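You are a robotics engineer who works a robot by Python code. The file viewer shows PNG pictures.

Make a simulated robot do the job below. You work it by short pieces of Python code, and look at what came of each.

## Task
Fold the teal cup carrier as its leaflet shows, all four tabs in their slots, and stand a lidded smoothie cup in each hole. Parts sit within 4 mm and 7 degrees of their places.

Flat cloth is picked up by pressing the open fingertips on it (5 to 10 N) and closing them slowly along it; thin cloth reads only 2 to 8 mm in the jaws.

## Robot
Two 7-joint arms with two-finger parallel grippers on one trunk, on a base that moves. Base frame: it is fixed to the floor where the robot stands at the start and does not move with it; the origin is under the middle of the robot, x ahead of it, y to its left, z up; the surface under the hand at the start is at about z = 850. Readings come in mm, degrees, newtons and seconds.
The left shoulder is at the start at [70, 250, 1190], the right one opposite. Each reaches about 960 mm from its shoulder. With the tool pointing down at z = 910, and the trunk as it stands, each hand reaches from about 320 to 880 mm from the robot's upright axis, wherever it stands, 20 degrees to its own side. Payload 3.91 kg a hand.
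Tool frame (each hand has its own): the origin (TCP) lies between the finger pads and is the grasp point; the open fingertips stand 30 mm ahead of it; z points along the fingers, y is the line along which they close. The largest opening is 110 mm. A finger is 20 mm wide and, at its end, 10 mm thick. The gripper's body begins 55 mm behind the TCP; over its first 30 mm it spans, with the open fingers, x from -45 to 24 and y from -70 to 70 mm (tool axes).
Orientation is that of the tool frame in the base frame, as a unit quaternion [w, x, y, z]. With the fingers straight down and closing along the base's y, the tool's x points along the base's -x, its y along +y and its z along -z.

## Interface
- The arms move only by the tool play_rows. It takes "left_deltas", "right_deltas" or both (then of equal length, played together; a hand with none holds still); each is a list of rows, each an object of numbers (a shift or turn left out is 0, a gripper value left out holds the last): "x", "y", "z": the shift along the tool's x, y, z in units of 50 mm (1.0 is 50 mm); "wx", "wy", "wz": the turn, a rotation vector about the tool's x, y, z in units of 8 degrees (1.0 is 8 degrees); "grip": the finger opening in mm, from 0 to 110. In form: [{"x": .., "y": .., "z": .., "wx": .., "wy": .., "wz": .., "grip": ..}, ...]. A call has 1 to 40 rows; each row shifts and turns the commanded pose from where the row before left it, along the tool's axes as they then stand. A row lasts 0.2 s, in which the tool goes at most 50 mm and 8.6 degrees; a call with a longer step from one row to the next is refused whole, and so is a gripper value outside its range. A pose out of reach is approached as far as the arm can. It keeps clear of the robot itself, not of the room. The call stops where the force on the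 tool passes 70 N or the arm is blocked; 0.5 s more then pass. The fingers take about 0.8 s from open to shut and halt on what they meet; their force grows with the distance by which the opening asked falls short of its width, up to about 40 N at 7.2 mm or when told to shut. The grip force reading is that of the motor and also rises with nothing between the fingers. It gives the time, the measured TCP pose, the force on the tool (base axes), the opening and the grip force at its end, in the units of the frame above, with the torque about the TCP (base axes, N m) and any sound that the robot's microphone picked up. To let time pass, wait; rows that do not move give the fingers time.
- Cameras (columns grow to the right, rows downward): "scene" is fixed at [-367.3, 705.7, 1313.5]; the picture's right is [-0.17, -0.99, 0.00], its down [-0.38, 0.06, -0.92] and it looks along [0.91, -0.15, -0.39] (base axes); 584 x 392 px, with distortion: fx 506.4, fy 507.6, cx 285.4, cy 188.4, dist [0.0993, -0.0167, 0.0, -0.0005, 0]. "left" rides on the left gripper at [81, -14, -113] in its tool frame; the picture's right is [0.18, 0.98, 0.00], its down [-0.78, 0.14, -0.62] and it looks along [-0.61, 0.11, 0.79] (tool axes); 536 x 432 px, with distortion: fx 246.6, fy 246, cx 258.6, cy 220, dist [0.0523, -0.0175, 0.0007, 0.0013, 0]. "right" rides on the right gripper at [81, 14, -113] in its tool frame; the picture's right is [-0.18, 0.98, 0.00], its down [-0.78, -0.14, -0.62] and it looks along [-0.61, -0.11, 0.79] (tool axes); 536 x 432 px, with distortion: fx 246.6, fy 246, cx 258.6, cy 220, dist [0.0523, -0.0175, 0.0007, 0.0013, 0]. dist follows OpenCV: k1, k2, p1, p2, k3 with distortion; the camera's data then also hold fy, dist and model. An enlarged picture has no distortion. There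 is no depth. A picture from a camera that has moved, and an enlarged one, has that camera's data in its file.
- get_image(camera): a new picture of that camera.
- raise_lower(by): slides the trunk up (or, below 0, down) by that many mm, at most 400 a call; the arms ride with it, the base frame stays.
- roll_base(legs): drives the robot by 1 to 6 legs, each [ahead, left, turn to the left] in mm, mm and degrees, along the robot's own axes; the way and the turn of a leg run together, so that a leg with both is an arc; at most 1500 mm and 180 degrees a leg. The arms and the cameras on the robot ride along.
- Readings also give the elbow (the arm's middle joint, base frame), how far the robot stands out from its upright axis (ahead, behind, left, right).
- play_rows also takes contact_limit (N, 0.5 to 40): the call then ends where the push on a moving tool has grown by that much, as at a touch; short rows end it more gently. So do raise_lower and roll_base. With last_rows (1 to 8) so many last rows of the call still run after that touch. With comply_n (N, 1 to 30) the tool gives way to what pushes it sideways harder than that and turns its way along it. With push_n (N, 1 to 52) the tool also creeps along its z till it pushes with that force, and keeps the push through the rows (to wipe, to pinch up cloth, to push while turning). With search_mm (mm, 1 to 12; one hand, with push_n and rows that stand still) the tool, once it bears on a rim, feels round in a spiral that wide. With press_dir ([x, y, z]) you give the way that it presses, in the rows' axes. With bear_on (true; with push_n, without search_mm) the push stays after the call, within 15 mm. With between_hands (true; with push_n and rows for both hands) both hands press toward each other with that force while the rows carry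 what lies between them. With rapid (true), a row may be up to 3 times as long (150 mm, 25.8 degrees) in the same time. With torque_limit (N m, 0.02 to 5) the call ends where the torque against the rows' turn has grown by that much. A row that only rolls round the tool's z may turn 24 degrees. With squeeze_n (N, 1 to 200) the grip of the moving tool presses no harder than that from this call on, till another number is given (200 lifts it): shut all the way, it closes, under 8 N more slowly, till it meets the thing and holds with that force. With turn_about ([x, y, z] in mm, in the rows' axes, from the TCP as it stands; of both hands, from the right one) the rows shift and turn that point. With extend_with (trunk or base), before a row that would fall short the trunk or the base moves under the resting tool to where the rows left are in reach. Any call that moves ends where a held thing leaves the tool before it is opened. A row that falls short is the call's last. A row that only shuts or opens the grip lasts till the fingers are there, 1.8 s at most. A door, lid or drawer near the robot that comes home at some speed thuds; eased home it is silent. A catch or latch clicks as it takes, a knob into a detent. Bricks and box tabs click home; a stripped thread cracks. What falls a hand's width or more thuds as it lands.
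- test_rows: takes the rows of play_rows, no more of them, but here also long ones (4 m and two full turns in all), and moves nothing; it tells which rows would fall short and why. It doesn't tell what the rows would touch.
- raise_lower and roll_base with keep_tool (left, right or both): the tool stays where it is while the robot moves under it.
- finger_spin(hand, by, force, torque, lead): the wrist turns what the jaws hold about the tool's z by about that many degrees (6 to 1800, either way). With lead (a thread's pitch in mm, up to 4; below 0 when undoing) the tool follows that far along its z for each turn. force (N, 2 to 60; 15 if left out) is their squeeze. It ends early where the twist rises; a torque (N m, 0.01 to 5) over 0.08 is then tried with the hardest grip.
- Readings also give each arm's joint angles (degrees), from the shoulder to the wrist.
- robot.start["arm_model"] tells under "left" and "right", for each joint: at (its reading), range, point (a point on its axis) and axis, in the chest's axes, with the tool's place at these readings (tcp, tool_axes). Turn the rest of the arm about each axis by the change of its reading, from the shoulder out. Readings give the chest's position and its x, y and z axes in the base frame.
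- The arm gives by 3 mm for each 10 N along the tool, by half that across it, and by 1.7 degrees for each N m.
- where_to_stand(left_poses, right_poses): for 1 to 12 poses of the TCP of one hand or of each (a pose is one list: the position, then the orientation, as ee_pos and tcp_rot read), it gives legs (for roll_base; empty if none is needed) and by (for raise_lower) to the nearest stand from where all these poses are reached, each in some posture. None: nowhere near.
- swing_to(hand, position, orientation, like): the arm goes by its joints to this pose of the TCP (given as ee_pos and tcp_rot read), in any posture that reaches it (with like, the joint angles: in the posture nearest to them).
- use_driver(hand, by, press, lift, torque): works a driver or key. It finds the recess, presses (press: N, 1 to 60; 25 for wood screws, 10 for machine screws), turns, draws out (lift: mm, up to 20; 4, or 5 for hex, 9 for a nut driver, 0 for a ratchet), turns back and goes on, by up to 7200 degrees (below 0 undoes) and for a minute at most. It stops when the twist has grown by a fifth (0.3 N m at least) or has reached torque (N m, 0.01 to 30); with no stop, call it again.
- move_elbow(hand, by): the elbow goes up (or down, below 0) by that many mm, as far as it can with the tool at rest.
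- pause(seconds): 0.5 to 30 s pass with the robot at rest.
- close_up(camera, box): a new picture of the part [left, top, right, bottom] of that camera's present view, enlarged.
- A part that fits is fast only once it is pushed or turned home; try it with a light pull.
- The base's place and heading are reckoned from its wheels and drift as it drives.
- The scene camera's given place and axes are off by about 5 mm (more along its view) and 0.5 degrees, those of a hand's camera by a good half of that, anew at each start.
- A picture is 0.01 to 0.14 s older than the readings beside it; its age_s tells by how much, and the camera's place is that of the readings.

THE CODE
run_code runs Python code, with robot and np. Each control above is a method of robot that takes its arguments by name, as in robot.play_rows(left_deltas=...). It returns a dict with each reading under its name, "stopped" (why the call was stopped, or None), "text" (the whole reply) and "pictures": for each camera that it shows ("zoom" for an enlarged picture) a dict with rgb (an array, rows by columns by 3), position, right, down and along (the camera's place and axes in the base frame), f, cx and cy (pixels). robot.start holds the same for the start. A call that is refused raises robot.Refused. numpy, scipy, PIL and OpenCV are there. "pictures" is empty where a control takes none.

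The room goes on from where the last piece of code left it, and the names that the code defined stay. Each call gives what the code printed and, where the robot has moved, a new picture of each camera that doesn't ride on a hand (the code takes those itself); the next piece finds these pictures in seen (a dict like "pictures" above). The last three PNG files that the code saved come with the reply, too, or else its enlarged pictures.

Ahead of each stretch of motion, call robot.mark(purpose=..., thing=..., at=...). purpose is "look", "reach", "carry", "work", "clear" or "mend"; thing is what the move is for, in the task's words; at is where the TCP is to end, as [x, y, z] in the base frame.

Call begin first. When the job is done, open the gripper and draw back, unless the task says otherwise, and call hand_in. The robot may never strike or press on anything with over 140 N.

Request:
begin()

```text
The code runs in /workdir/runs/start0.
time: 0.0
left_ee_pos: [366.2, 539.3, 1149.4]
left_tcp_rot: [-0.001, 0.0, 1.0, 0.0]
left_wrist_force: [-0.6, -0.3, 0.9]
left_wrist_torque: [-0.02, -0.02, 0.03]
left_finger_gap: 110.0
left_grip_force: 0.1
left_joint angles: [28.7, 117.9, -23.1, 116.9, 115.3, -86.3, 13.7]
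left_elbow: [0.5, 607.8, 1357.3]
right_ee_pos: [598.6, 53.4, 1087.4]
right_tcp_rot: [-0.001, 0.0, 1.0, 0.0]
right_wrist_force: [0.5, 0.6, -0.3]
right_wrist_torque: [0.02, 0.02, 0.01]
right_finger_gap: 110.1
right_grip_force: 0.0
right_joint angles: [87.6, 7.6, -73.2, 81.3, -95.1, 105.8, -107.4]
right_elbow: [471.2, -284.2, 1177.2]
trunk travel left (down, up): [-625.0, 315.0]
robot x, y, heading: [-5.1, -0.2, 0.2]
stands out: [647.0, 290.0, 688.0, 358.0]
chest position: [3.7, 1.5, 1190.4]
chest axes: [[1.0, 0.0, -0.0031], [0.0, 1.0, -0.002], [0.0031, 0.002, 1.0]]
at 0 s; pictures: scene
```

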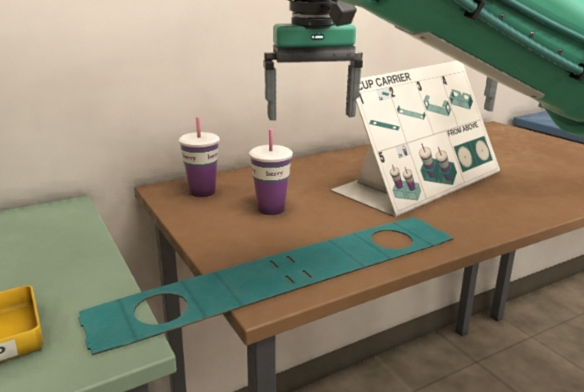

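```python
import os, json
from PIL import Image
print(os.getcwd())
print(robot.start.keys())
print(robot.start['arm_model'])
def save(p,name):
    Image.fromarray(p['rgb']).save(name)
z=robot.close_up(camera='scene',box=[340,50,510,220]); save(z['pictures']['zoom'],'leaf.png')
print({k:v for k,v in z['pictures']['zoom'].items() if k!='rgb'}, z['pictures']['zoom']['rgb'].shape)
l=robot.get_image(camera='left'); save(l['pictures']['left'],'l0.png')
r=robot.get_image(camera='right'); save(r['pictures']['right'],'r0.png')
print({k:v for k,v in l['pictures']['left'].items() if k!='rgb'})
print({k:v for k,v in r['pictures']['right'].items() if k!='rgb'})
```

```text
/workdir/runs/start0
dict_keys(['stopped', 'text', 'time', 'left_ee_pos', 'left_tcp_rot', 'left_wrist_force', 'left_wrist_torque', 'left_finger_gap', 'left_grip_force', 'left_joint angles', 'left_elbow', 'right_ee_pos', 'right_tcp_rot', 'right_wrist_force', 'right_wrist_torque', 'right_finger_gap', 'right_grip_force', 'right_joint angles', 'right_elbow', 'trunk travel left (down, up)', 'robot x, y, heading', 'stands out', 'chest position', 'chest axes', 'pictures', 'arm_model'])
{'left': {'at': [28.72, 117.85, -23.08, 116.93, 115.29, -86.32, 13.73], 'range': [[-66.0, 170.0], [-23.0, 147.0], [-147.0, 147.0], [2.0, 144.0], [-164.0, 164.0], [-115.0, 115.0], [-172.0, 172.0]], 'point': [[66.3, 172.1, 0.9], [66.3, 247.7, 1.0], [39.2, 353.7, 50.3], [-4.5, 604.7, 168.2], [115.1, 594.0, 169.7], [359.0, 534.4, 154.6], [359.3, 534.5, 99.6]], 'axis': [[0.0, -1.0, -0.002], [0.8755, -0.0009, 0.4833], [0.2258, -0.8833, -0.4108], [0.0499, 0.4316, -0.9007], [-0.9696, 0.2371, 0.0598], [-0.2377, -0.9713, -0.0043], [-0.0052, -0.0032, 1.0]], 'slides': [False, False, False, False, False, False, False], 'tcp': [360.0, 535.0, -35.4], 'tool_axes':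 [[-1.0, 0.0004, -0.0052], [0.0004, 1.0, 0.0032], [0.0052, 0.0032, -1.0]]}, 'right': {'at': [87.62, 7.64, -73.18, 81.34, -95.08, 105.84, -107.36], 'range': [[-66.0, 170.0], [-23.0, 147.0], [-147.0, 147.0], [2.0, 144.0], [-164.0, 164.0], [-115.0, 115.0], [-172.0, 172.0]], 'point': [[66.3, -176.7, 0.2], [66.3, -252.3, 0.0], [185.2, -268.3, -4.6], [465.3, -286.5, -9.6], [518.3, -183.3, 21.6], [590.1, 47.5, 91.3], [590.4, 47.6, 36.3]], 'axis': [[0.0, -1.0, -0.002], [-0.0385, 0.002, -0.9993], [0.9904, -0.1328, -0.0384], [-0.0016, -0.2886, 0.9574], [0.2857, 0.9174, 0.277], [-0.9544, 0.2985, -0.0041], [0.0052, 0.0029, -1.0]], 'slides': [False, False, False, False, False, False, False], 'tcp': [591.1, 48.0, -98.7], 'tool_axes': [[-1.0, 0.0002, -0.0052], [0.0002, 1.0, 0.0029], [0.0052, 0.0029, -1.0]]}}
{'position': array([-367.3,  705.7, 1313.5]), 'right': array([-0.1673, -0.9859,  0.    ]), 'down': array([-0.3805,  0.0646, -0.9225]), 'along': array([ 0.9095, -0.1543, -0.386 ]), 'f': 1176.9, 'cx': -27.5, 'cy': 318.3, 'age_s': 0.073} (391, 584, 3)
{'position': array([ 286.2,  524.8, 1262.2]), 'right': array([-0.1781,  0.984 ,  0.    ]), 'down': array([0.7755, 0.1403, 0.6156]), 'along': array([ 0.6058,  0.1097, -0.788 ]), 'f': 246.6, 'cx': 258.6, 'cy': 220.0, 'fy': 246.0, 'dist': array([ 0.0523, -0.0175,  0.0007,  0.0013,  0.    ]), 'model': 'radial', 'age_s': 0.049}
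{'position': array([ 517.2,   66.5, 1201.2]), 'right': array([ 0.1788,  0.9839, -0.0012]), 'down': array([ 0.7763, -0.1404,  0.6146]), 'along': array([ 0.6044, -0.1108, -0.7889]), 'f': 246.6, 'cx': 258.6, 'cy': 220.0, 'fy': 246.0, 'dist': array([ 0.0523, -0.0175,  0.0007,  0.0013,  0.    ]), 'model': 'radial', 'age_s': 0.024}
at 0 s; pictures: leaf.png, l0.png, r0.png
```

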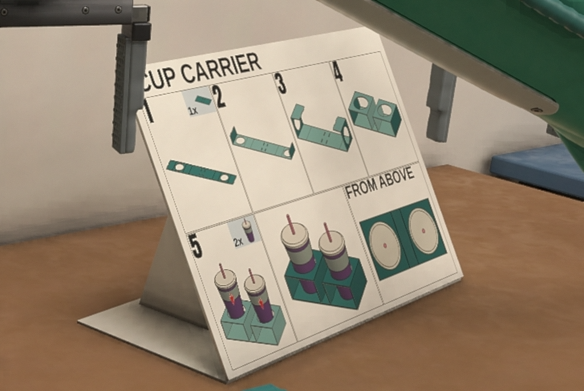

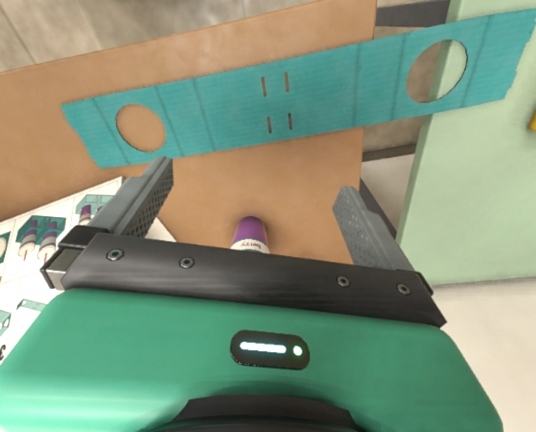

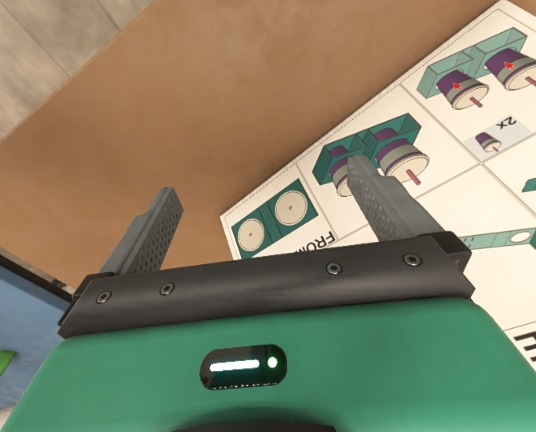

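```python
z=robot.close_up(camera='scene',box=[360,75,440,135]); save(z['pictures']['zoom'],'leaf1.png')
z=robot.close_up(camera='scene',box=[415,65,485,125]); save(z['pictures']['zoom'],'leaf2.png')
z=robot.close_up(camera='scene',box=[380,125,500,210]); save(z['pictures']['zoom'],'leaf3.png')
```

```text
at 0 s; pictures: leaf1.png, leaf2.png, leaf3.png
```

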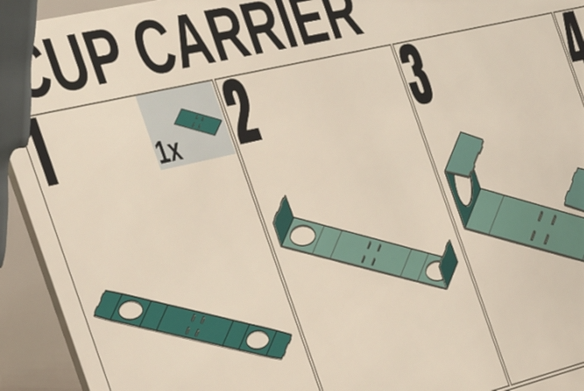

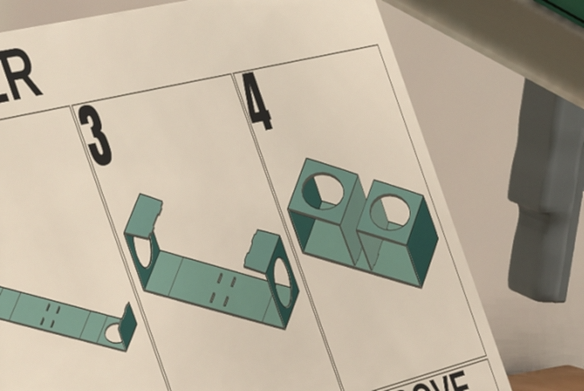

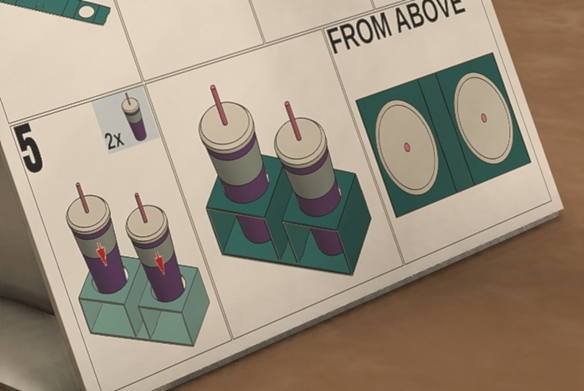

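```python
z=robot.close_up(camera='scene',box=[65,250,265,375]); save(z['pictures']['zoom'],'b1.png')
z=robot.close_up(camera='scene',box=[260,195,460,320]); save(z['pictures']['zoom'],'b2.png')
z=robot.close_up(camera='left',box=[200,20,400,170]); save(z['pictures']['zoom'],'b3.png')
```

```text
at 0 s; pictures: b1.png, b2.png, b3.png
```

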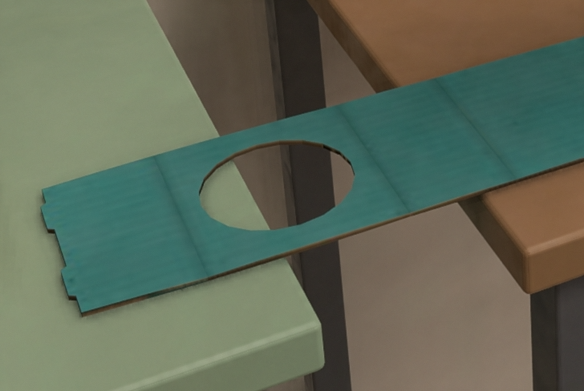

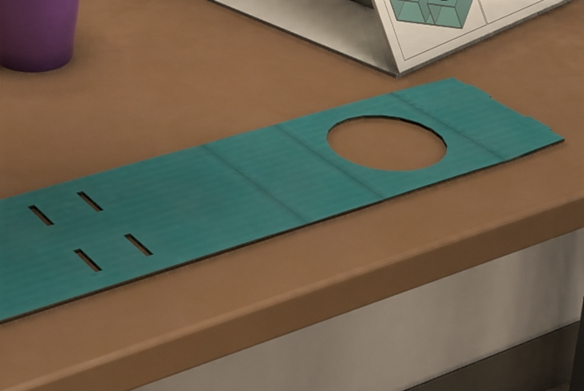

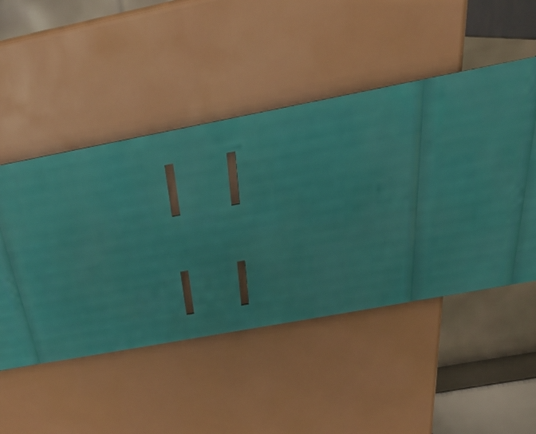

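```python
import cv2
from scipy.spatial.transform import Rotation as Rot
np.set_printoptions(precision=1,suppress=True,linewidth=150)
def ray(p,u,v):
    f=p['f']; fy=p.get('fy',f)
    if 'dist' in p and p['dist'] is not None:
        K=np.array([[f,0,p['cx']],[0,fy,p['cy']],[0,0,1.]])
        x,y=cv2.undistortPoints(np.array([[[u,v]]],float),K,np.array(p['dist'],float))[0,0]
    else: x,y=(u-p['cx'])/f,(v-p['cy'])/fy
    d=x*np.array(p['right'])+y*np.array(p['down'])+np.array(p['along'])
    return np.array(p['position'],float),d/np.linalg.norm(d)
def onz(p,u,v,z):
    o,d=ray(p,u,v); return o+d*(z-o[2])/d[2]
def proj(p,P):
    P=np.atleast_2d(np.array(P,float))-np.array(p['position'])
    c=np.stack([P@np.array(p['right']),P@np.array(p['down']),P@np.array(p['along'])],1)
    f=p['f']; fy=p.get('fy',f)
    K=np.array([[f,0,p['cx']],[0,fy,p['cy']],[0,0,1.]])
    dist=np.array(p['dist'],float) if 'dist' in p else np.zeros(5)
    return cv2.projectPoints(c,np.zeros(3),np.zeros(3),K,dist)[0][:,0]
def tri(*obs):
    A=np.zeros((3,3));b=np.zeros(3);rs=[]
    for p,u,v in obs:
        o,d=ray(p,u,v);M=np.eye(3)-np.outer(d,d);A+=M;b+=M@o;rs.append((o,M))
    X=np.linalg.solve(A,b)
    return X,[round(float(np.linalg.norm(M@(X-o))),1) for o,M in rs]
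def zoom(cam,box,name=None):
    p=robot.close_up(camera=cam,box=box)['pictures']['zoom']
    if name: save(p,name)
    return p
def ortho(p,x0,x1,y0,y1,z,s=2,name=None):
    # top view: up = +x, left = +y
    xs=np.arange(x1,x0,-1/s); ys=np.arange(y1,y0,-1/s)
    X,Y=np.meshgrid(xs,ys,indexing='ij')
    uv=proj(p,np.stack([X.ravel(),Y.ravel(),np.full(X.size,z)],1)).reshape(X.shape+(2,)).astype(np.float32)
    im=cv2.remap(p['rgb'],uv[...,0],uv[...,1],cv2.INTER_CUBIC)
    if name: Image.fromarray(im).save(name)
    return im
S0=robot.get_image(camera='scene')['pictures']['scene']
L0=robot.get_image(camera='left')['pictures']['left']
R0=robot.get_image(camera='right')['pictures']['right']
zs=zoom('scene',[255,240,330,295],'a.png'); zl=zoom('left',[240,60,320,140],'b.png')
zl2=zoom('left',[50,70,220,190],'c.png')
```

```text
at 0 s; pictures: a.png, b.png, c.png
```

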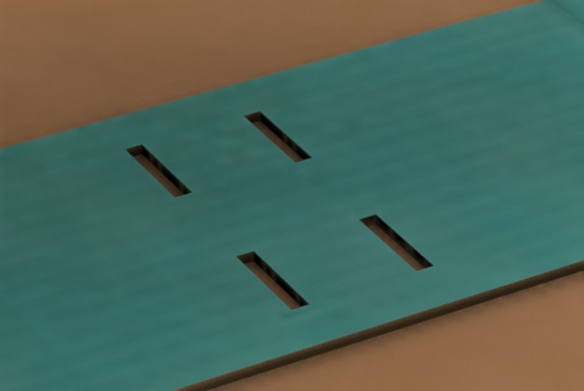

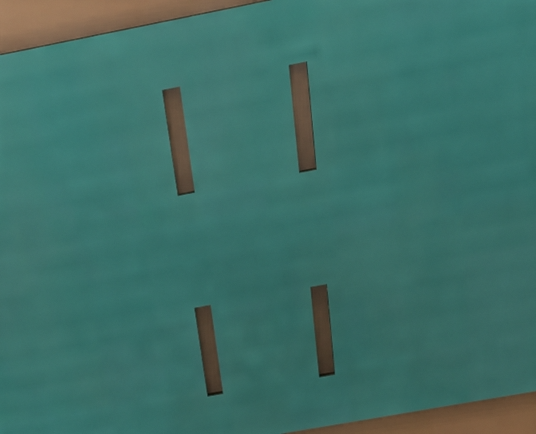

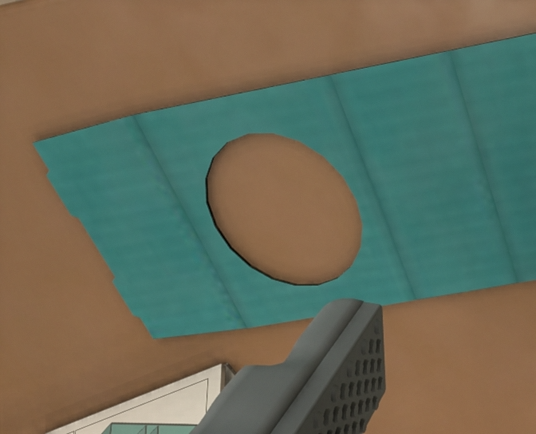

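```python
pairs=[((134,147),(327,375)),((183,194.5),(319,286)),((245,254),(308,170.5)),((301,307),(298,63.5)),
((253,113),(215,394.5)),((303,160),(203,307)),((368,217),(186,193.5)),((425,267.5),(171,88))]
for a,b in pairs:
    print(tri((zs,*a),(zl,*b)), onz(zs,*a,853), onz(zl,*b,853))
ortho(L0,300,750,100,1000,853,1.3,'a.png'); ortho(S0,300,750,100,1000,853,1.3,'b.png')
```

```text
(array([408.9, 600.8, 847.1]), [0.1, 0.1]) [399.2 602.2 853. ] [407.1 599.7 853. ]
(array([384.8, 592.2, 847.1]), [0.2, 0.2]) [375.5 593.8 853. ] [383.3 591.1 853. ]
(array([356.2, 581.7, 847.1]), [0.3, 0.3]) [347.2 583.5 853. ] [355.1 580.6 853. ]
(array([331.9, 572.8, 847.1]), [0.3, 0.3]) [323.3 574.7 853. ] [331.2 571.9 853. ]
(array([420.5, 569. , 847. ]), [0.0, 0.0]) [410.4 570.7 853. ] [418.6 568.4 853. ]
(array([396.5, 560.5, 846.7]), [0.1, 0.1]) [386.2 562.6 853. ] [394.8 559.8 853. ]
(array([367.8, 549.9, 846.8]), [0.2, 0.2]) [358.2 552.1 853. ] [366.5 549.3 853. ]
(array([343.4, 541.1, 847.1]), [0.4, 0.4]) [334.6 543.5 853. ] [342.5 540.5 853. ]
at 0 s; pictures: a.png, b.png
```

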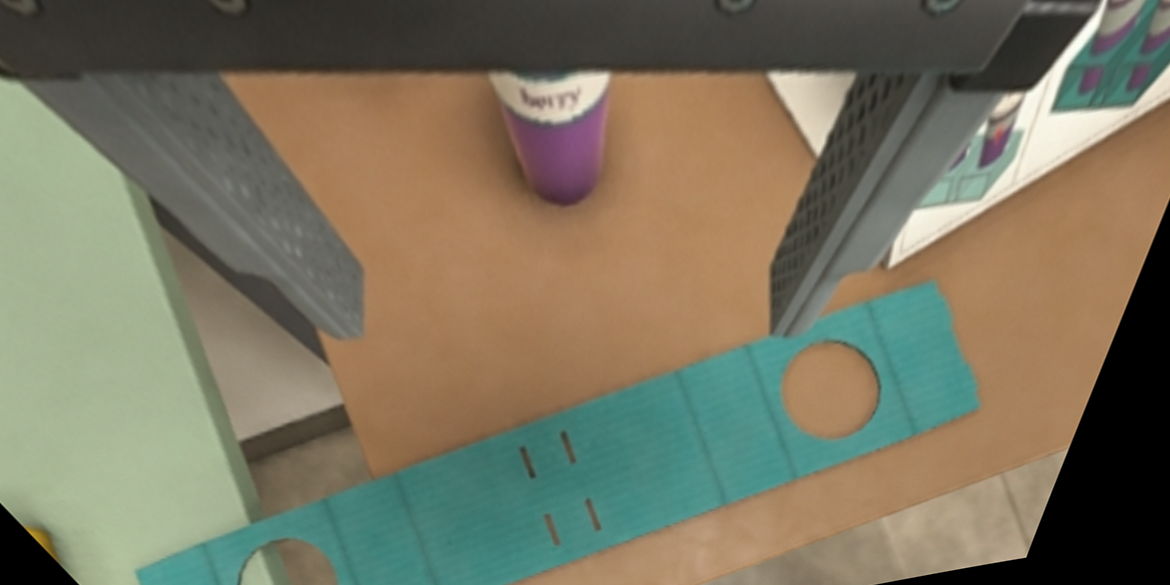

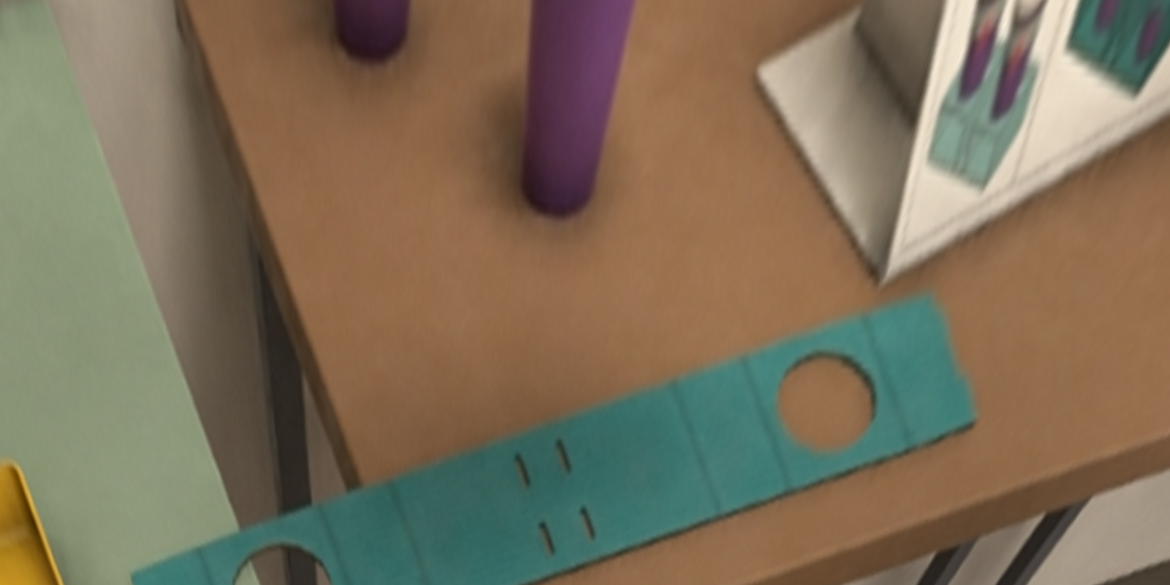

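```python
from PIL import ImageDraw
pts=np.array([tri((zs,*a),(zl,*b))[0] for a,b in pairs])
C=pts.mean(0); d=(pts[0]-pts[3])+(pts[4]-pts[7]); th=np.arctan2(d[1],d[0]); print(C,np.degrees(th))
U=np.array([np.cos(th),np.sin(th),0]); V=np.array([-np.sin(th),np.cos(th),0]); Z=np.array([0,0,1.])
def rect(p,u0,u1,v0,v1,z,s=2,name=None,grid=20,C_=None):
    Cc=C if C_ is None else C_
    us=u1-(np.arange(int((u1-u0)*s))+.5)/s; vs=v1-(np.arange(int((v1-v0)*s))+.5)/s
    A,B=np.meshgrid(us,vs,indexing='ij')
    P=np.array([Cc[0],Cc[1],z])+A.reshape(-1,1)*U+B.reshape(-1,1)*V
    uv=proj(p,P).reshape(A.shape+(2,)).astype(np.float32)
    im=Image.fromarray(cv2.remap(p['rgb'],uv[...,0],uv[...,1],cv2.INTER_CUBIC))
    dr=ImageDraw.Draw(im)
    if grid:
        for v in np.arange(np.ceil(v0/grid)*grid,v1,grid):
            x=(v1-v)*s; dr.line([x,0,x,8],fill='yellow'); dr.text((x+2,8),str(int(v)),fill='yellow')
            for u in np.arange(np.ceil(u0/grid)*grid,u1,grid):
                y=(u1-u)*s; dr.ellipse([x-1,y-1,x+1,y+1],fill='red')
        for u in np.arange(np.ceil(u0/grid)*grid,u1,grid):
            y=(u1-u)*s; dr.line([0,y,8,y],fill='yellow'); dr.text((10,y-5),str(int(u)),fill='yellow')
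    if name: im.save(name)
    return im
za=zoom('left',[350,0,536,150]); zb=zoom('left',[50,60,220,197]); zc=zoom('left',[190,20,380,173])
rect(za,-80,80,100,380,847,4,'a.png'); rect(zb,-80,80,-380,-100,847,4,'b.png'); rect(zc,-80,80,-140,140,847,4,'c.png')
```

```text
[376.3 571.  847. ] 19.942537181985593
at 0 s; pictures: a.png, b.png, c.png
```

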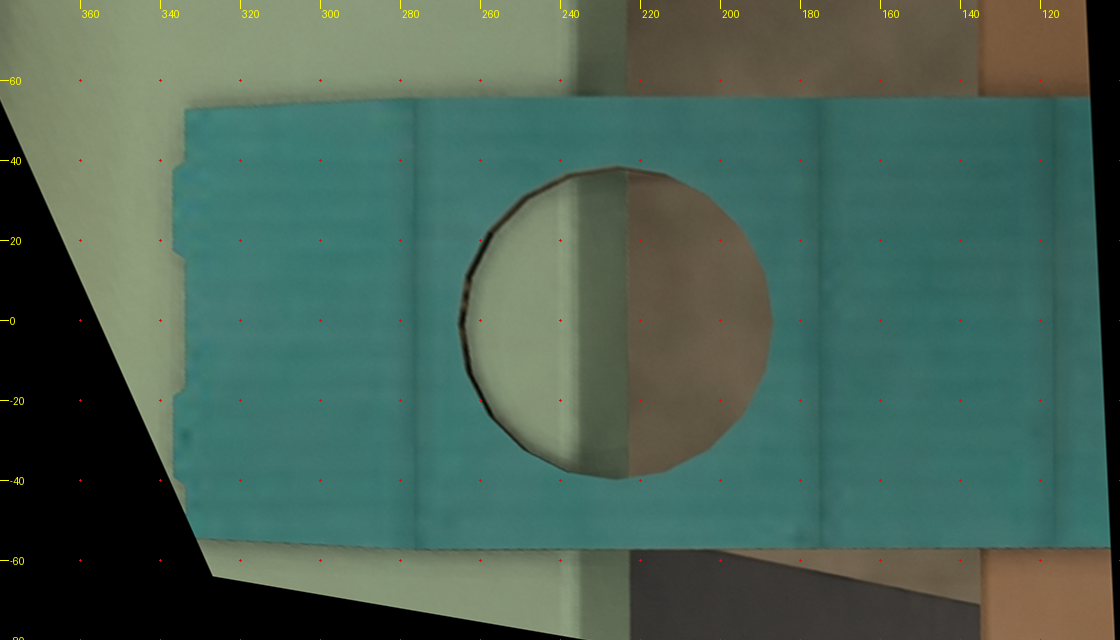

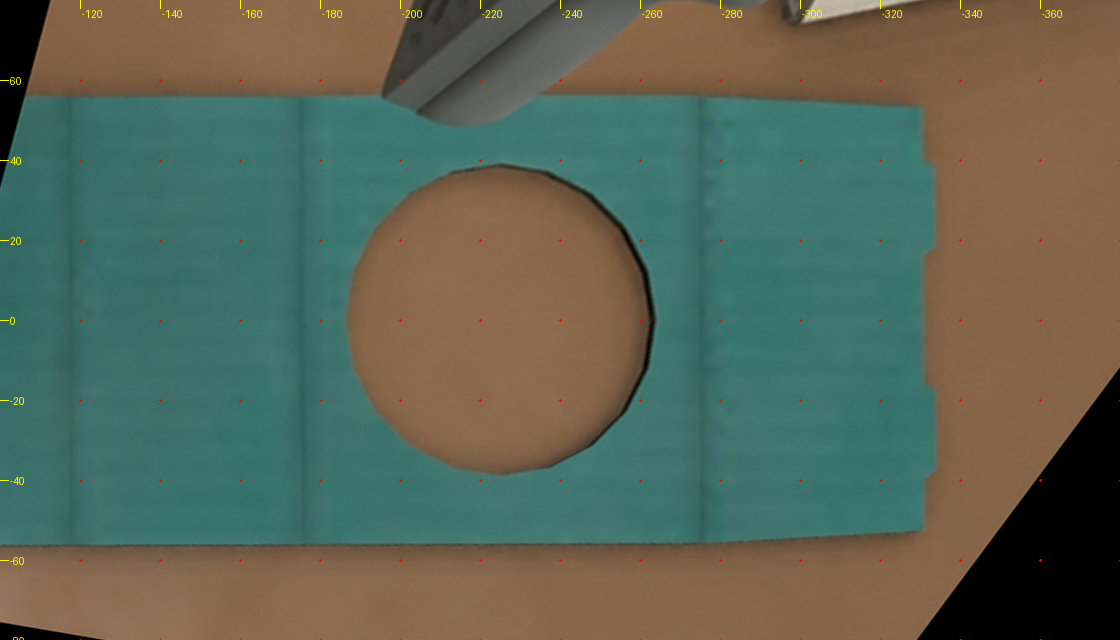

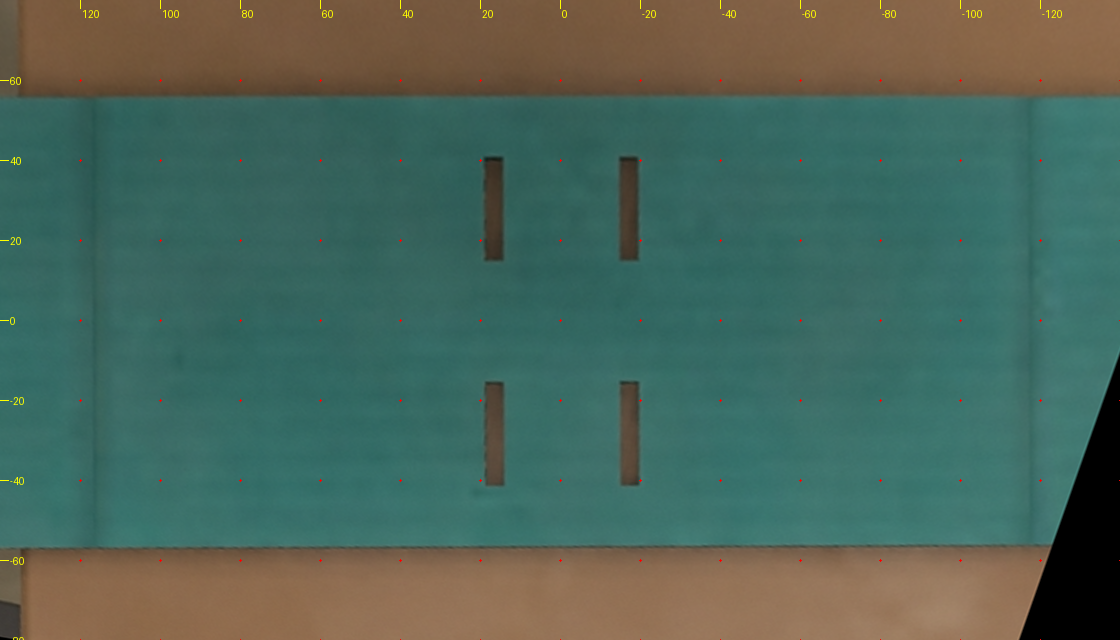

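```python
def loc(P,C_=None):
    Cc=C if C_ is None else C_
    d=np.array(P)-Cc; return np.array([d@U,d@V,P[2]])
rect(S0,-200,480,-560,520,844,1.1,'a.png',grid=40)
rect(L0,-200,200,-480,420,844,1.3,'b.png',grid=40)
zcup=zoom('scene',[160,105,330,219],'c.png')
```

```text
at 0 s; pictures: a.png, b.png, c.png
```

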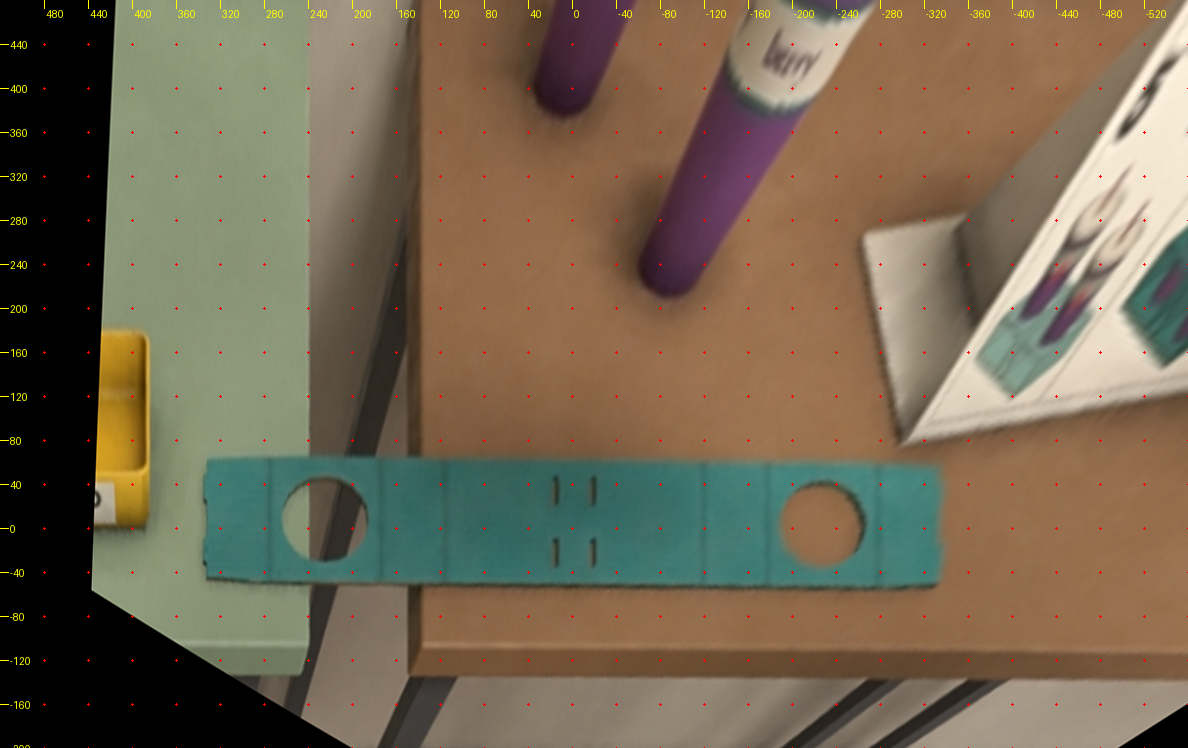

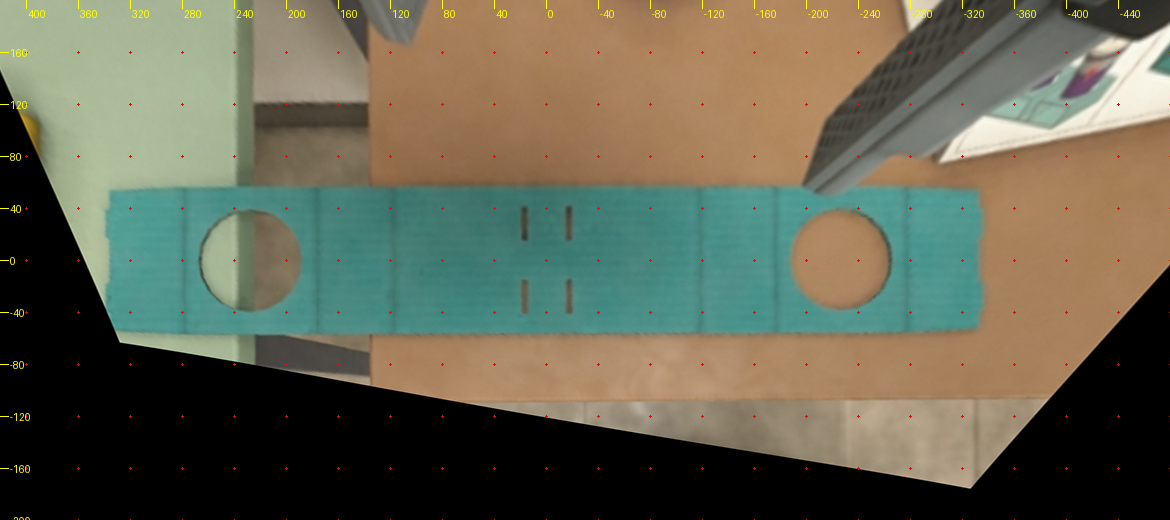

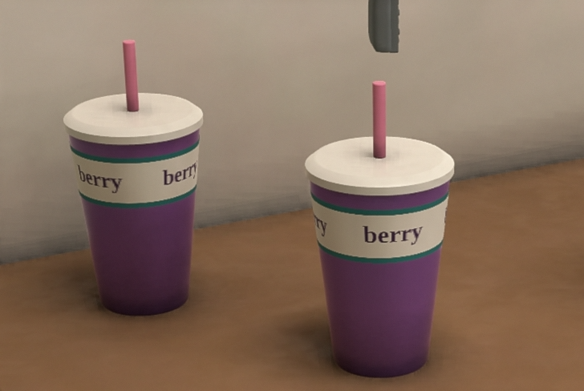

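```python
from scipy.optimize import least_squares
AM=robot.start['arm_model']
def fk(h,q,all_=False):
    m=AM[h]; R=np.eye(3); t=np.zeros(3); P=[]
    for i in range(7):
        a=np.array(m['axis'][i]); a=a/np.linalg.norm(a); p=np.array(m['point'][i])
        P.append(R@p+t)
        Ri=Rot.from_rotvec(a*np.radians(q[i]-m['at'][i])).as_matrix()
        t=R@(p-Ri@p)+t; R=R@Ri
    T=R@np.array(m['tcp'])+t; Rt=R@np.array(m['tool_axes']).T
    return (T,Rt,np.array(P)) if all_ else (T,Rt)
def ik(h,T,Rt,q0,w=0.02,qref=None):
    lo,hi=np.array(AM[h]['range']).T
    qref=np.array(q0 if qref is None else qref,float)
    def r(q):
        t,R=fk(h,q); return np.r_[t-T,200*Rot.from_matrix(R@Rt.T).as_rotvec(),w*(q-qref)]
    s=least_squares(r,np.clip(q0,lo+3.1,hi-3.1),bounds=(lo+3,hi-3))
    return s.x,np.linalg.norm(s.fun[:6])
def Rx(a): return Rot.from_euler('x',a,degrees=True).as_matrix()
# in a chest frame facing the table: x=U,y=V
def tool(zv,xv):
    zv=np.array(zv,float);zv/=np.linalg.norm(zv);xv=np.array(xv,float);xv-=zv*(xv@zv);xv/=np.linalg.norm(xv)
    return np.stack([xv,np.cross(zv,xv),zv],1)
def chain(a1,a2,a3,g=30.):
    # (v,z) of the grip point for the + side, z from mid-plane
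    A=np.radians([a1,a1+a2,a1+a2+a3]); L=np.array([58,100,g])
    return 117+L@np.cos(A), L@np.sin(A)
rng=np.random.default_rng(0)
for D,dz in [(650,-345),(720,-345)]:
  for h,s in (('left',1),('right',-1)):
    v,z=chain(0,0,0)
    T=np.array([D-145-9,s*v,dz+z]); Rt=tool([1,0,0],[0,-s,0])
    sols=[]
    for k in range(25):
        lo,hi=np.array(AM[h]['range']).T
        q,e=ik(h,T,Rt,rng.uniform(lo,hi),w=0.001)
        if e<1: sols.append(q)
    print(D,h)
    for q in sorted(sols,key=lambda q:q[1])[:12]: print('  ',q,fk(h,q,True)[2][3])
# cups
for nm,(bl,br,ll,lr,st,sb) in {'near':((337,357),(427,357),(305,166),(454,166),(379,83),(379,156)),'far':((103,300),(188,300),(64,120),(203,120),(129,42),(132,110))}.items():
    a=onz(zcup,*bl,844);b=onz(zcup,*br,844);c=(a+b)/2
    o=zcup['position']; n=(c-o)*[1,1,0]; n/=np.linalg.norm(n)
    def onp(u,v):
        o,d=ray(zcup,u,v); return o+d*((c-o)@n)/(d@n)
    print(nm,loc(c),np.linalg.norm(a-b),np.linalg.norm(onp(*ll)-onp(*lr)),onp(*ll)[2],onp(*st)[2],onp(*sb)[2])
```

```text
650 left
   [ -15.1  -20.    24.5  119.2 -112.6   31.4 -166.7] [ -13.7  119.5 -369.9]
   [-15.1 -20.   24.5 119.2  67.5 -31.4  13.3] [ -13.8  119.5 -369.9]
   [ -15.1  -20.    24.5  119.2 -112.6   31.4 -166.7] [ -13.7  119.5 -369.9]
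   [ -15.1  -20.    24.5  119.2 -112.6   31.4 -166.7] [ -13.7  119.5 -369.9]
   [ -20.3   -5.    12.7  119.2 -121.8   16.1 -147.3] [ -52.4  218.1 -380.4]
   [ -21.2   -0.6    9.6  119.2 -130.7   12.1 -135.6] [ -58.4  247.9 -379.6]
   [ -22.     6.     5.2  119.2 -161.     7.9 -101.2] [ -63.   292.3 -375.4]
   [ -22.     6.     5.2  119.2 -161.     7.9 -101.2] [ -63.   292.3 -375.4]
   [ -22.     6.     5.2  119.2 -161.     7.9 -101.2] [ -63.   292.3 -375.4]
   [-22.3   9.6   2.8 119.2  -7.6  -7.5 107.7] [ -63.4  316.4 -371.7]
   [-22.4  14.7  -0.6 119.2 141.4   9.8 -38.3] [ -61.2  350.  -364.6]
   [-22.3  16.2  -1.6 119.2 -44.1 -10.8 148.2] [ -60.1  359.5 -362.3]
650 right
   [ -21.9    5.     5.4  119.5 -158.     8.4 -105.3] [ -62.8 -288.4 -377.4]
   [ -22.     5.5    5.1  119.5 -161.     8.2 -102. ] [ -62.9 -291.6 -377.1]
   [ -22.     5.5    5.1  119.5 -161.     8.2 -102. ] [ -62.9 -291.6 -377.1]
   [ -22.     5.5    5.1  119.5 -161.     8.2 -102. ] [ -62.9 -291.6 -377.1]
   [ -22.     5.5    5.1  119.5 -161.     8.2 -102. ] [ -62.9 -291.6 -377.1]
   [-22.    5.7   4.9 119.5  17.5  -8.1  79.6] [ -63.  -293.  -376.9]
   [-22.2   9.4   2.5 119.5  -8.8  -7.8 108.2] [ -63.3 -317.5 -373.3]
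   [-22.3  12.1   0.7 119.5 153.4   8.7 -52.3] [ -62.4 -335.7 -370. ]
   [-21.5  24.2  -7.7 119.5 -60.4 -18.3 169. ] [ -48.4 -413.2 -348.4]
   [-21.5  24.2  -7.7 119.5 -60.4 -18.3 169. ] [ -48.4 -413.2 -348.4]
   [-19.5  33.  -14.7 119.5 114.   27.    0.3] [ -27.4 -465.6 -325.8]
   [ -6.1  52.7 -38.9 119.5 113.7  48.7  15.8] [  55.9 -562.5 -253.2]
720 left
   [ -4.3 -20.   26.1 111.4  60.7 -31.9  15.6] [  56.8  120.  -378.5]
   [ -4.4 -19.8  25.9 111.4  60.7 -31.7  15.8] [  56.1  121.3 -378.9]
   [ -9.8  -4.8  12.5 111.4  49.4 -17.4  39.5] [  19.1  219.6 -395.7]
   [ -9.8  -4.7  12.4 111.4  49.3 -17.3  39.6] [  19.   220.  -395.7]
   [-10.4  -1.8  10.2 111.4  43.7 -15.1  47.4] [  15.   239.3 -396.1]
   [-10.8   1.1   7.9 111.4  35.7 -13.   57.7] [  11.8  259.3 -395.6]
   [-11.2   4.5   5.3 111.4  23.3 -11.2  72.6] [   9.5  281.5 -394. ]
   [ -11.3    5.4    4.6  111.3 -161.    10.8 -102.4] [   9.1  287.6 -393.4]
   [ -11.3    5.4    4.6  111.3 -161.    10.8 -102.4] [   9.1  287.6 -393.4]
   [-11.5  15.4  -3.  111.3 150.3  12.  -46.2] [  10.5  353.5 -381.2]
   [ -9.8  26.9 -12.5 111.4 -54.3 -20.7 167.2] [  25.8  425.5 -355.6]
   [ -9.5  27.9 -13.4 111.4 -55.3 -21.6 169. ] [  27.9  431.6 -352.7]
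720 right
   [ -4.6 -20.   25.4 111.6  60.1 -31.4  15.9] [  55.1 -122.8 -378.9]
   [  -7.6  -12.8   18.7  111.6 -123.1   24.3 -154.8] [  34.2 -169.3 -390.5]
   [ -8.6  -9.8  16.  111.6  54.4 -21.4  30.2] [  27.3 -189.3 -393.6]
   [-11.2   3.7   5.4 111.6  23.7 -11.5  71.2] [   9.8 -279.2 -395.6]
   [ -11.3    4.8    4.6  111.6 -161.    11.1 -103.2] [   9.3 -286.7 -395. ]
   [ -11.3    4.8    4.6  111.6 -161.    11.1 -103.2] [   9.3 -286.7 -395. ]
   [-11.4   6.6   3.3 111.6  10.5 -10.6  86.6] [   8.7 -298.4 -393.7]
   [-11.5  12.5  -1.2 111.6 161.   11.1 -59.5] [   9.3 -337.5 -387.2]
   [-11.5  12.5  -1.2 111.6 161.   11.1 -59.5] [   9.3 -337.5 -387.2]
   [ -9.2  28.2 -14.2 111.6 -55.4 -22.4 169. ] [  29.6 -436.4 -353.8]
   [  82.    46.4 -143.8  111.6  -41.3  -87.7 -130.3] [ 345.9 -533.8  -55. ]
   [   3.8   48.4  -39.9  111.6  -60.7  -43.5 -167.3] [ 100.7 -542.7 -273.7]
near [236.7 -89.6 844. ] 57.09487004100906 90.28632556913935 972.1389291019568 1023.6833128509675 978.0495200027891
far [397.5   7.5 844. ] 58.04717219849883 89.73974303962224 974.5523696823102 1024.4108263665894 978.9776175024651
at 0 s; pictures: none, as the robot has not moved
```

```python
def foldpath(n=6):
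    out=[]
    for k in range(3):
        for a in np.linspace(0,90,n+1)[(1 if k else 0):]:
            out.append([(0,0,a),(0,a,90),(a,90,90)][k])
    return out
for D,dz in [(600,-450),(650,-345),(650,-420),(650,-500),(700,-345),(700,-450)]:
  for j2 in (10,25,40):
    h='left';s=1
    q=np.array([0,j2,-10,110,-40,-30,150.]);res=[];emax=0
    for a in foldpath():
        v,z=chain(*a)
        T=np.array([D-145-9,s*v,dz+z]); Rt=Rx(s*sum(a))@tool([1,0,0],[0,-s,0])
        qr=q.copy(); qr[1]=j2
        q,e=ik(h,T,Rt,q,w=np.array([.002,.05,.002,.002,.002,.002,.002]),qref=qr); emax=max(emax,e); res.append(q)
    res=np.array(res)
    print(D,dz,j2,round(emax,1),res[0],res[9],res[-1],'min|j6|',round(abs(res[:,5]).min()))
```

```text
600 -450 10 0.0 [-28.3   8.9   1.2 106.6  15.8  11.6  83.1] [-28.5   9.7 -10.4 122.4 -75.5 -14.2  33.8] [ -8.5  10.  -50.  101.7 -91.  -50.7 -88.2] min|j6| 0
600 -450 25 185.9 [-26.8  24.4 -12.2 106.6  67.7  23.6  40.9] [ -23.9   25.   -22.   122.4  102.7   30.9 -135.7] [  65.3    2.8 -144.    97.   161.   112.  -169. ] min|j6| 23
600 -450 40 185.9 [-20.   39.6 -29.3 106.6  86.   40.6  33.4] [ -13.5   40.   -38.8  122.4  105.9   48.9 -128.5] [  65.3    2.8 -144.    97.   161.   112.  -169. ] min|j6| 40
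650 -345 10 0.0 [-22.3  10.7   2.1 119.2 -15.5  -7.8 116.2] [-17.1  10.  -10.  132.1 -27.6 -27.8 -13.4] [   0.5   10.   -50.2  112.8  -71.4  -54.  -109. ] min|j6| 8
650 -345 25 0.0 [-21.7  23.8  -7.  119.2 -60.2 -17.4 169. ] [-12.9  25.  -19.8 132.1 -43.1 -37.7  11.8] [ 36.6  23.1 -89.7 112.8 -53.1 -89.6 -89.8] min|j6| 17
650 -345 40 0.0 [-21.7  23.9  -7.  119.2 -60.2 -17.5 169. ] [ -4.   40.  -33.7 132.1 -49.5 -50.8  29.6] [ 36.9  23.1 -90.1 112.8 -52.9 -89.9 -89.6] min|j6| 17
650 -420 10 0.0 [-21.9   7.4   2.5 107.6   5.1   4.   92.9] [-20.2  10.1 -10.6 122.2 -48.9 -17.9   8.4] [ -1.5  10.  -49.9 102.3 -81.5 -50.9 -94.7] min|j6| 0
650 -420 25 183.1 [-20.4  24.7 -12.  107.6  84.6  19.8  25.1] [ -15.6   25.   -22.   122.2  118.2   31.9 -148.9] [  70.5    3.2 -144.    96.6  161.   110.8 -169. ] min|j6| 20
650 -420 40 183.1 [-13.8  39.7 -28.8 107.6  96.   37.1  25.3] [  -5.2   40.   -38.9  122.2  116.8   48.5 -135.6] [  70.5    3.2 -144.    96.6  161.   110.8 -169. ] min|j6| 37
650 -500 10 34.4 [-19.3   9.2  -1.1  93.2  14.7  16.1  84.3] [ -20.5   10.   -11.7  110.    87.7   14.4 -127.2] [ -20.1  -20.    -8.6   93.5  -32.    11.9 -169. ] min|j6| 4
650 -500 25 171.6 [-16.6  24.4 -17.8  93.2  62.7  27.   48.7] [ -15.1   25.   -25.8  110.    96.8   31.5 -125.5] [  59.3    0.4 -144.    80.4  161.   108.5 -169. ] min|j6| 26
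650 -500 40 171.6 [ -6.7  39.4 -40.8  93.2  86.1  44.9  40.2] [  -2.    40.   -47.6  110.   105.1   51.1 -119.8] [  59.3    0.4 -144.    80.4  161.   108.5 -169. ] min|j6| 44
700 -345 10 0.0 [-14.6  10.7   1.1 113.8  -9.5  -9.8 110.1] [ -9.1  10.  -10.3 126.  -24.6 -29.3 -14.8] [   7.5   10.   -49.8  107.5  -66.4  -54.  -107.9] min|j6| 10
700 -345 25 0.0 [-13.4  24.9  -9.9 113.8 -54.  -18.9 164.9] [ -4.7  25.  -21.1 126.  -39.  -38.3  10.9] [ 42.2  22.6 -90.  107.5 -47.8 -86.5 -86.1] min|j6| 19
700 -345 40 0.0 [-12.9  27.2 -11.8 113.8 -56.5 -20.9 169. ] [  5.   40.  -36.7 126.  -45.1 -50.7  30.3] [ 42.3  22.6 -90.1 107.5 -47.7 -86.6 -86.1] min|j6| 21
700 -450 10 0.0 [-14.1   8.2   0.5  97.3  13.2   6.6  85.1] [-13.   10.1 -11.5 112.4 -55.4 -16.4  16.7] [  6.   10.  -51.7  92.4 -80.2 -51.2 -87.9] min|j6| 5
700 -450 25 172.8 [-11.7  24.5 -16.1  97.3  79.7  20.9  32.1] [  -7.9   25.   -25.   112.4  115.3   31.3 -142.3] [  68.6    2.4 -144.    85.7  161.   102.5 -169. ] min|j6| 21
700 -450 40 172.8 [ -2.9  39.6 -37.2  97.3  95.8  39.1  30.7] [   4.6   40.   -45.6  112.4  116.8   49.  -129. ] [  68.6    2.4 -144.    85.7  161.   102.5 -169. ] min|j6| 39
at 0 s; pictures: none, as the robot has not moved
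```

```python
ST=dict(robot.start)
def q2R(q): return Rot.from_quat([q[1],q[2],q[3],q[0]]).as_matrix()
def R2q(R):
    q=Rot.from_matrix(R).as_quat(); return [float(q[3]),float(q[0]),float(q[1]),float(q[2])]
def chest(st): return np.array(st['chest position']),np.array(st['chest axes']).T
def ikw(h,T,R,q0,st,**k):
    c,A=chest(st); return ik(h,A.T@(np.array(T)-c),A.T@R,q0,**k)
def fkw(h,q,st):
    c,A=chest(st); t,R,P=fk(h,q,True); return c+A@t,A@R,P@A.T+c
print(fkw('left',ST['left_joint angles'],ST)[0],ST['left_ee_pos'],fkw('right',ST['right_joint angles'],ST)[0],ST['right_ee_pos'])
RL=tool([1,0,0],[0,-1,0]); TL=np.array([490,220,1000.])
qL,e=ikw('left',TL,RL,np.array([0,12,-5,125,-20,-35,125.]),ST,w=np.array([.002,.05,.002,.002,.002,.002,.002])); print(qL,e)
q0=np.array(ST['left_joint angles'])
for t in np.linspace(0,1,11):
    T,R,P=fkw('left',q0+(qL-q0)*t,ST); print(round(t,1),T,loc(T),R[:,2].round(2),P[3])
```

```text
[ 363.5  536.7 1152.9] [366.2, 539.3, 1149.4] [ 594.5   49.7 1089.4] [598.6, 53.4, 1087.4]
[-12.4  12.  -12.1 140.3 -22.7 -40.1 116.9] 2.469837728595816e-05
0.0 [ 363.5  536.7 1152.9] [ -23.6  -27.9 1152.9] [ 0.  0. -1.] [  -0.4  606.4 1357.7]
0.1 [ 406.9  521.9 1087. ] [  12.1  -56.6 1087. ] [ 0.1  0.  -1. ] [  40.4  633.3 1300.2]
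0.2 [ 445.2  491.5 1027.6] [  37.7  -98.3 1027.6] [ 0.2  0.  -1. ] [  73.6  647.3 1234.5]
0.3 [476.6 448.  978.7] [  52.4 -149.8  978.7] [ 0.3 -0.  -0.9] [  97.6  647.9 1163.7]
0.4 [500.  396.3 943.7] [  56.7 -206.4  943.7] [ 0.5 -0.1 -0.9] [ 111.1  635.  1091.1]
0.5 [515.2 342.5 924.5] [  52.7 -262.2  924.5] [ 0.6 -0.2 -0.8] [ 113.8  609.1 1020.4]
0.6 [522.7 293.  921.1] [  42.9 -311.3  921.1] [ 0.8 -0.2 -0.6] [106. 571. 955.]
0.7 [523.4 253.5 931.2] [  30.  -348.7  931.2] [ 0.8 -0.3 -0.5] [ 89.1 522.1 898.2]
0.8 [518.  227.7 950.8] [  16.1 -371.   950.8] [ 0.9 -0.2 -0.3] [ 65.  464.1 852.7]
0.9 [506.8 217.  975.2] [   2.  -377.3  975.2] [ 1.  -0.1 -0.1] [ 36.1 398.7 820.7]
1.0 [ 490.  220. 1000.] [ -12.8 -368.7 1000. ] [ 1.  0. -0.] [  5.2 328.4 803.5]
at 0 s; pictures: none, as the robot has not moved
```

```python
D=700
tgt=C[:2]-D*U[:2]; x0,y0,h0=ST['robot x, y, heading']
dth=np.degrees(th)-h0
dl=Rot.from_euler('z',-(h0+dth/2),degrees=True).apply([*(tgt-[x0,y0]),0])[:2]/np.sinc(np.radians(dth/2)/np.pi)
print(tgt,dl,dth)
endR=np.array([*(tgt+603*U[:2]+53*V[:2]),1087])
robot.mark(purpose='reach',thing='teal cup carrier',at=[float(x) for x in endR])
ST=robot.roll_base(legs=[[float(dl[0]),float(dl[1]),float(dth)]]); print(ST['text'])
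L1=robot.get_image(camera='left')['pictures']['left']; R1=robot.get_image(camera='right')['pictures']['right']
save(L1,'a.png'); save(R1,'b.png')
```

```text
[-281.8  332.2] [-215.3  377.6] 19.742537181985593
time: 3.1
left_ee_pos: [-100.3, 971.7, 1148.9]
left_tcp_rot: [0.0, -0.163, 0.987, -0.002]
left_wrist_force: [0.6, 0.4, -0.1]
left_wrist_torque: [-0.03, -0.01, 0.01]
left_finger_gap: 110.0
left_grip_force: 0.1
left_joint angles: [28.7, 117.8, -23.1, 116.8, 115.3, -86.4, 13.6]
left_elbow: [-468.7, 917.1, 1357.1]
right_ee_pos: [273.6, 584.0, 1087.6]
right_tcp_rot: [-0.001, -0.163, 0.987, -0.002]
right_wrist_force: [-0.2, 1.5, 0.0]
right_wrist_torque: [0.0, -0.01, -0.03]
right_finger_gap: 110.1
right_grip_force: 0.1
right_joint angles: [87.6, 7.6, -73.2, 81.3, -95.0, 105.9, -107.4]
right_elbow: [262.5, 223.9, 1178.9]
trunk travel left (down, up): [-625.0, 315.0]
robot x, y, heading: [-274.5, 341.5, 18.8]
stands out: [647.0, 290.0, 689.0, 356.0]
chest position: [-272.7, 345.3, 1189.2]
chest axes: [[0.9468, 0.3219, -0.0028], [-0.3219, 0.9468, -0.0026], [0.0018, 0.0033, 1.0]]
at 3 s; pictures: scene, a.png, b.png
```

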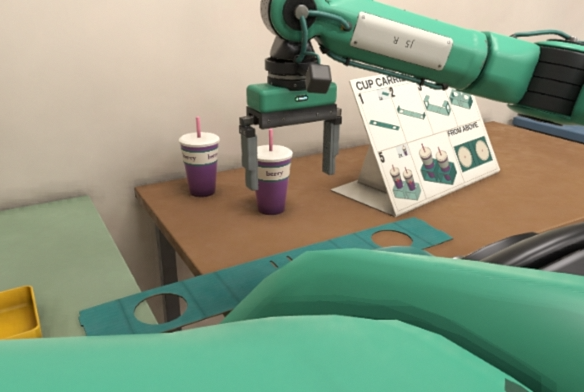

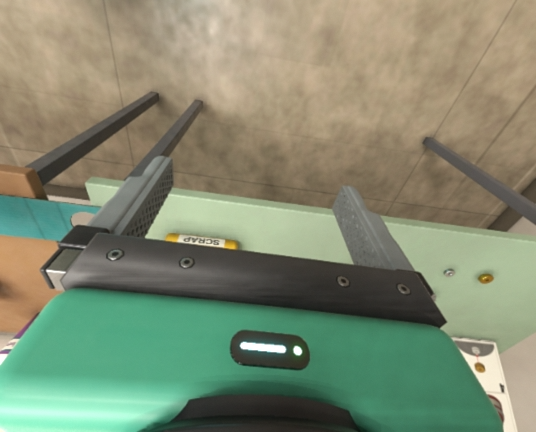

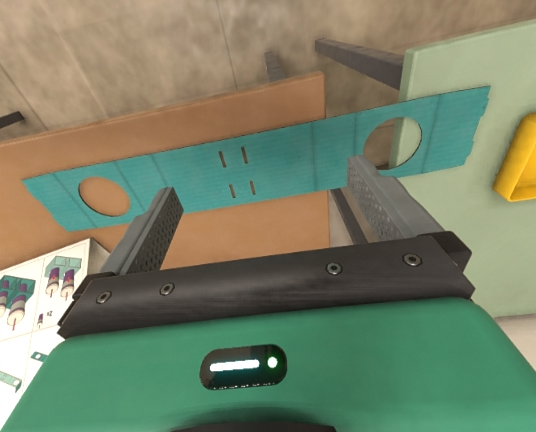

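```python
r1a=zoom('right',[320,50,510,203]); r1b=zoom('right',[10,115,170,244]); r1c=zoom('right',[160,85,330,222]); r1d=zoom('right',[205,135,275,205])
rect(r1a,-130,80,100,360,847,4,'a.png'); rect(r1b,-130,80,-360,-100,847,4,'b.png'); rect(r1c,-130,80,-130,150,847,4,'c.png')
ST_r1=dict(ST)
```

```text
at 3 s; pictures: a.png, b.png, c.png
```

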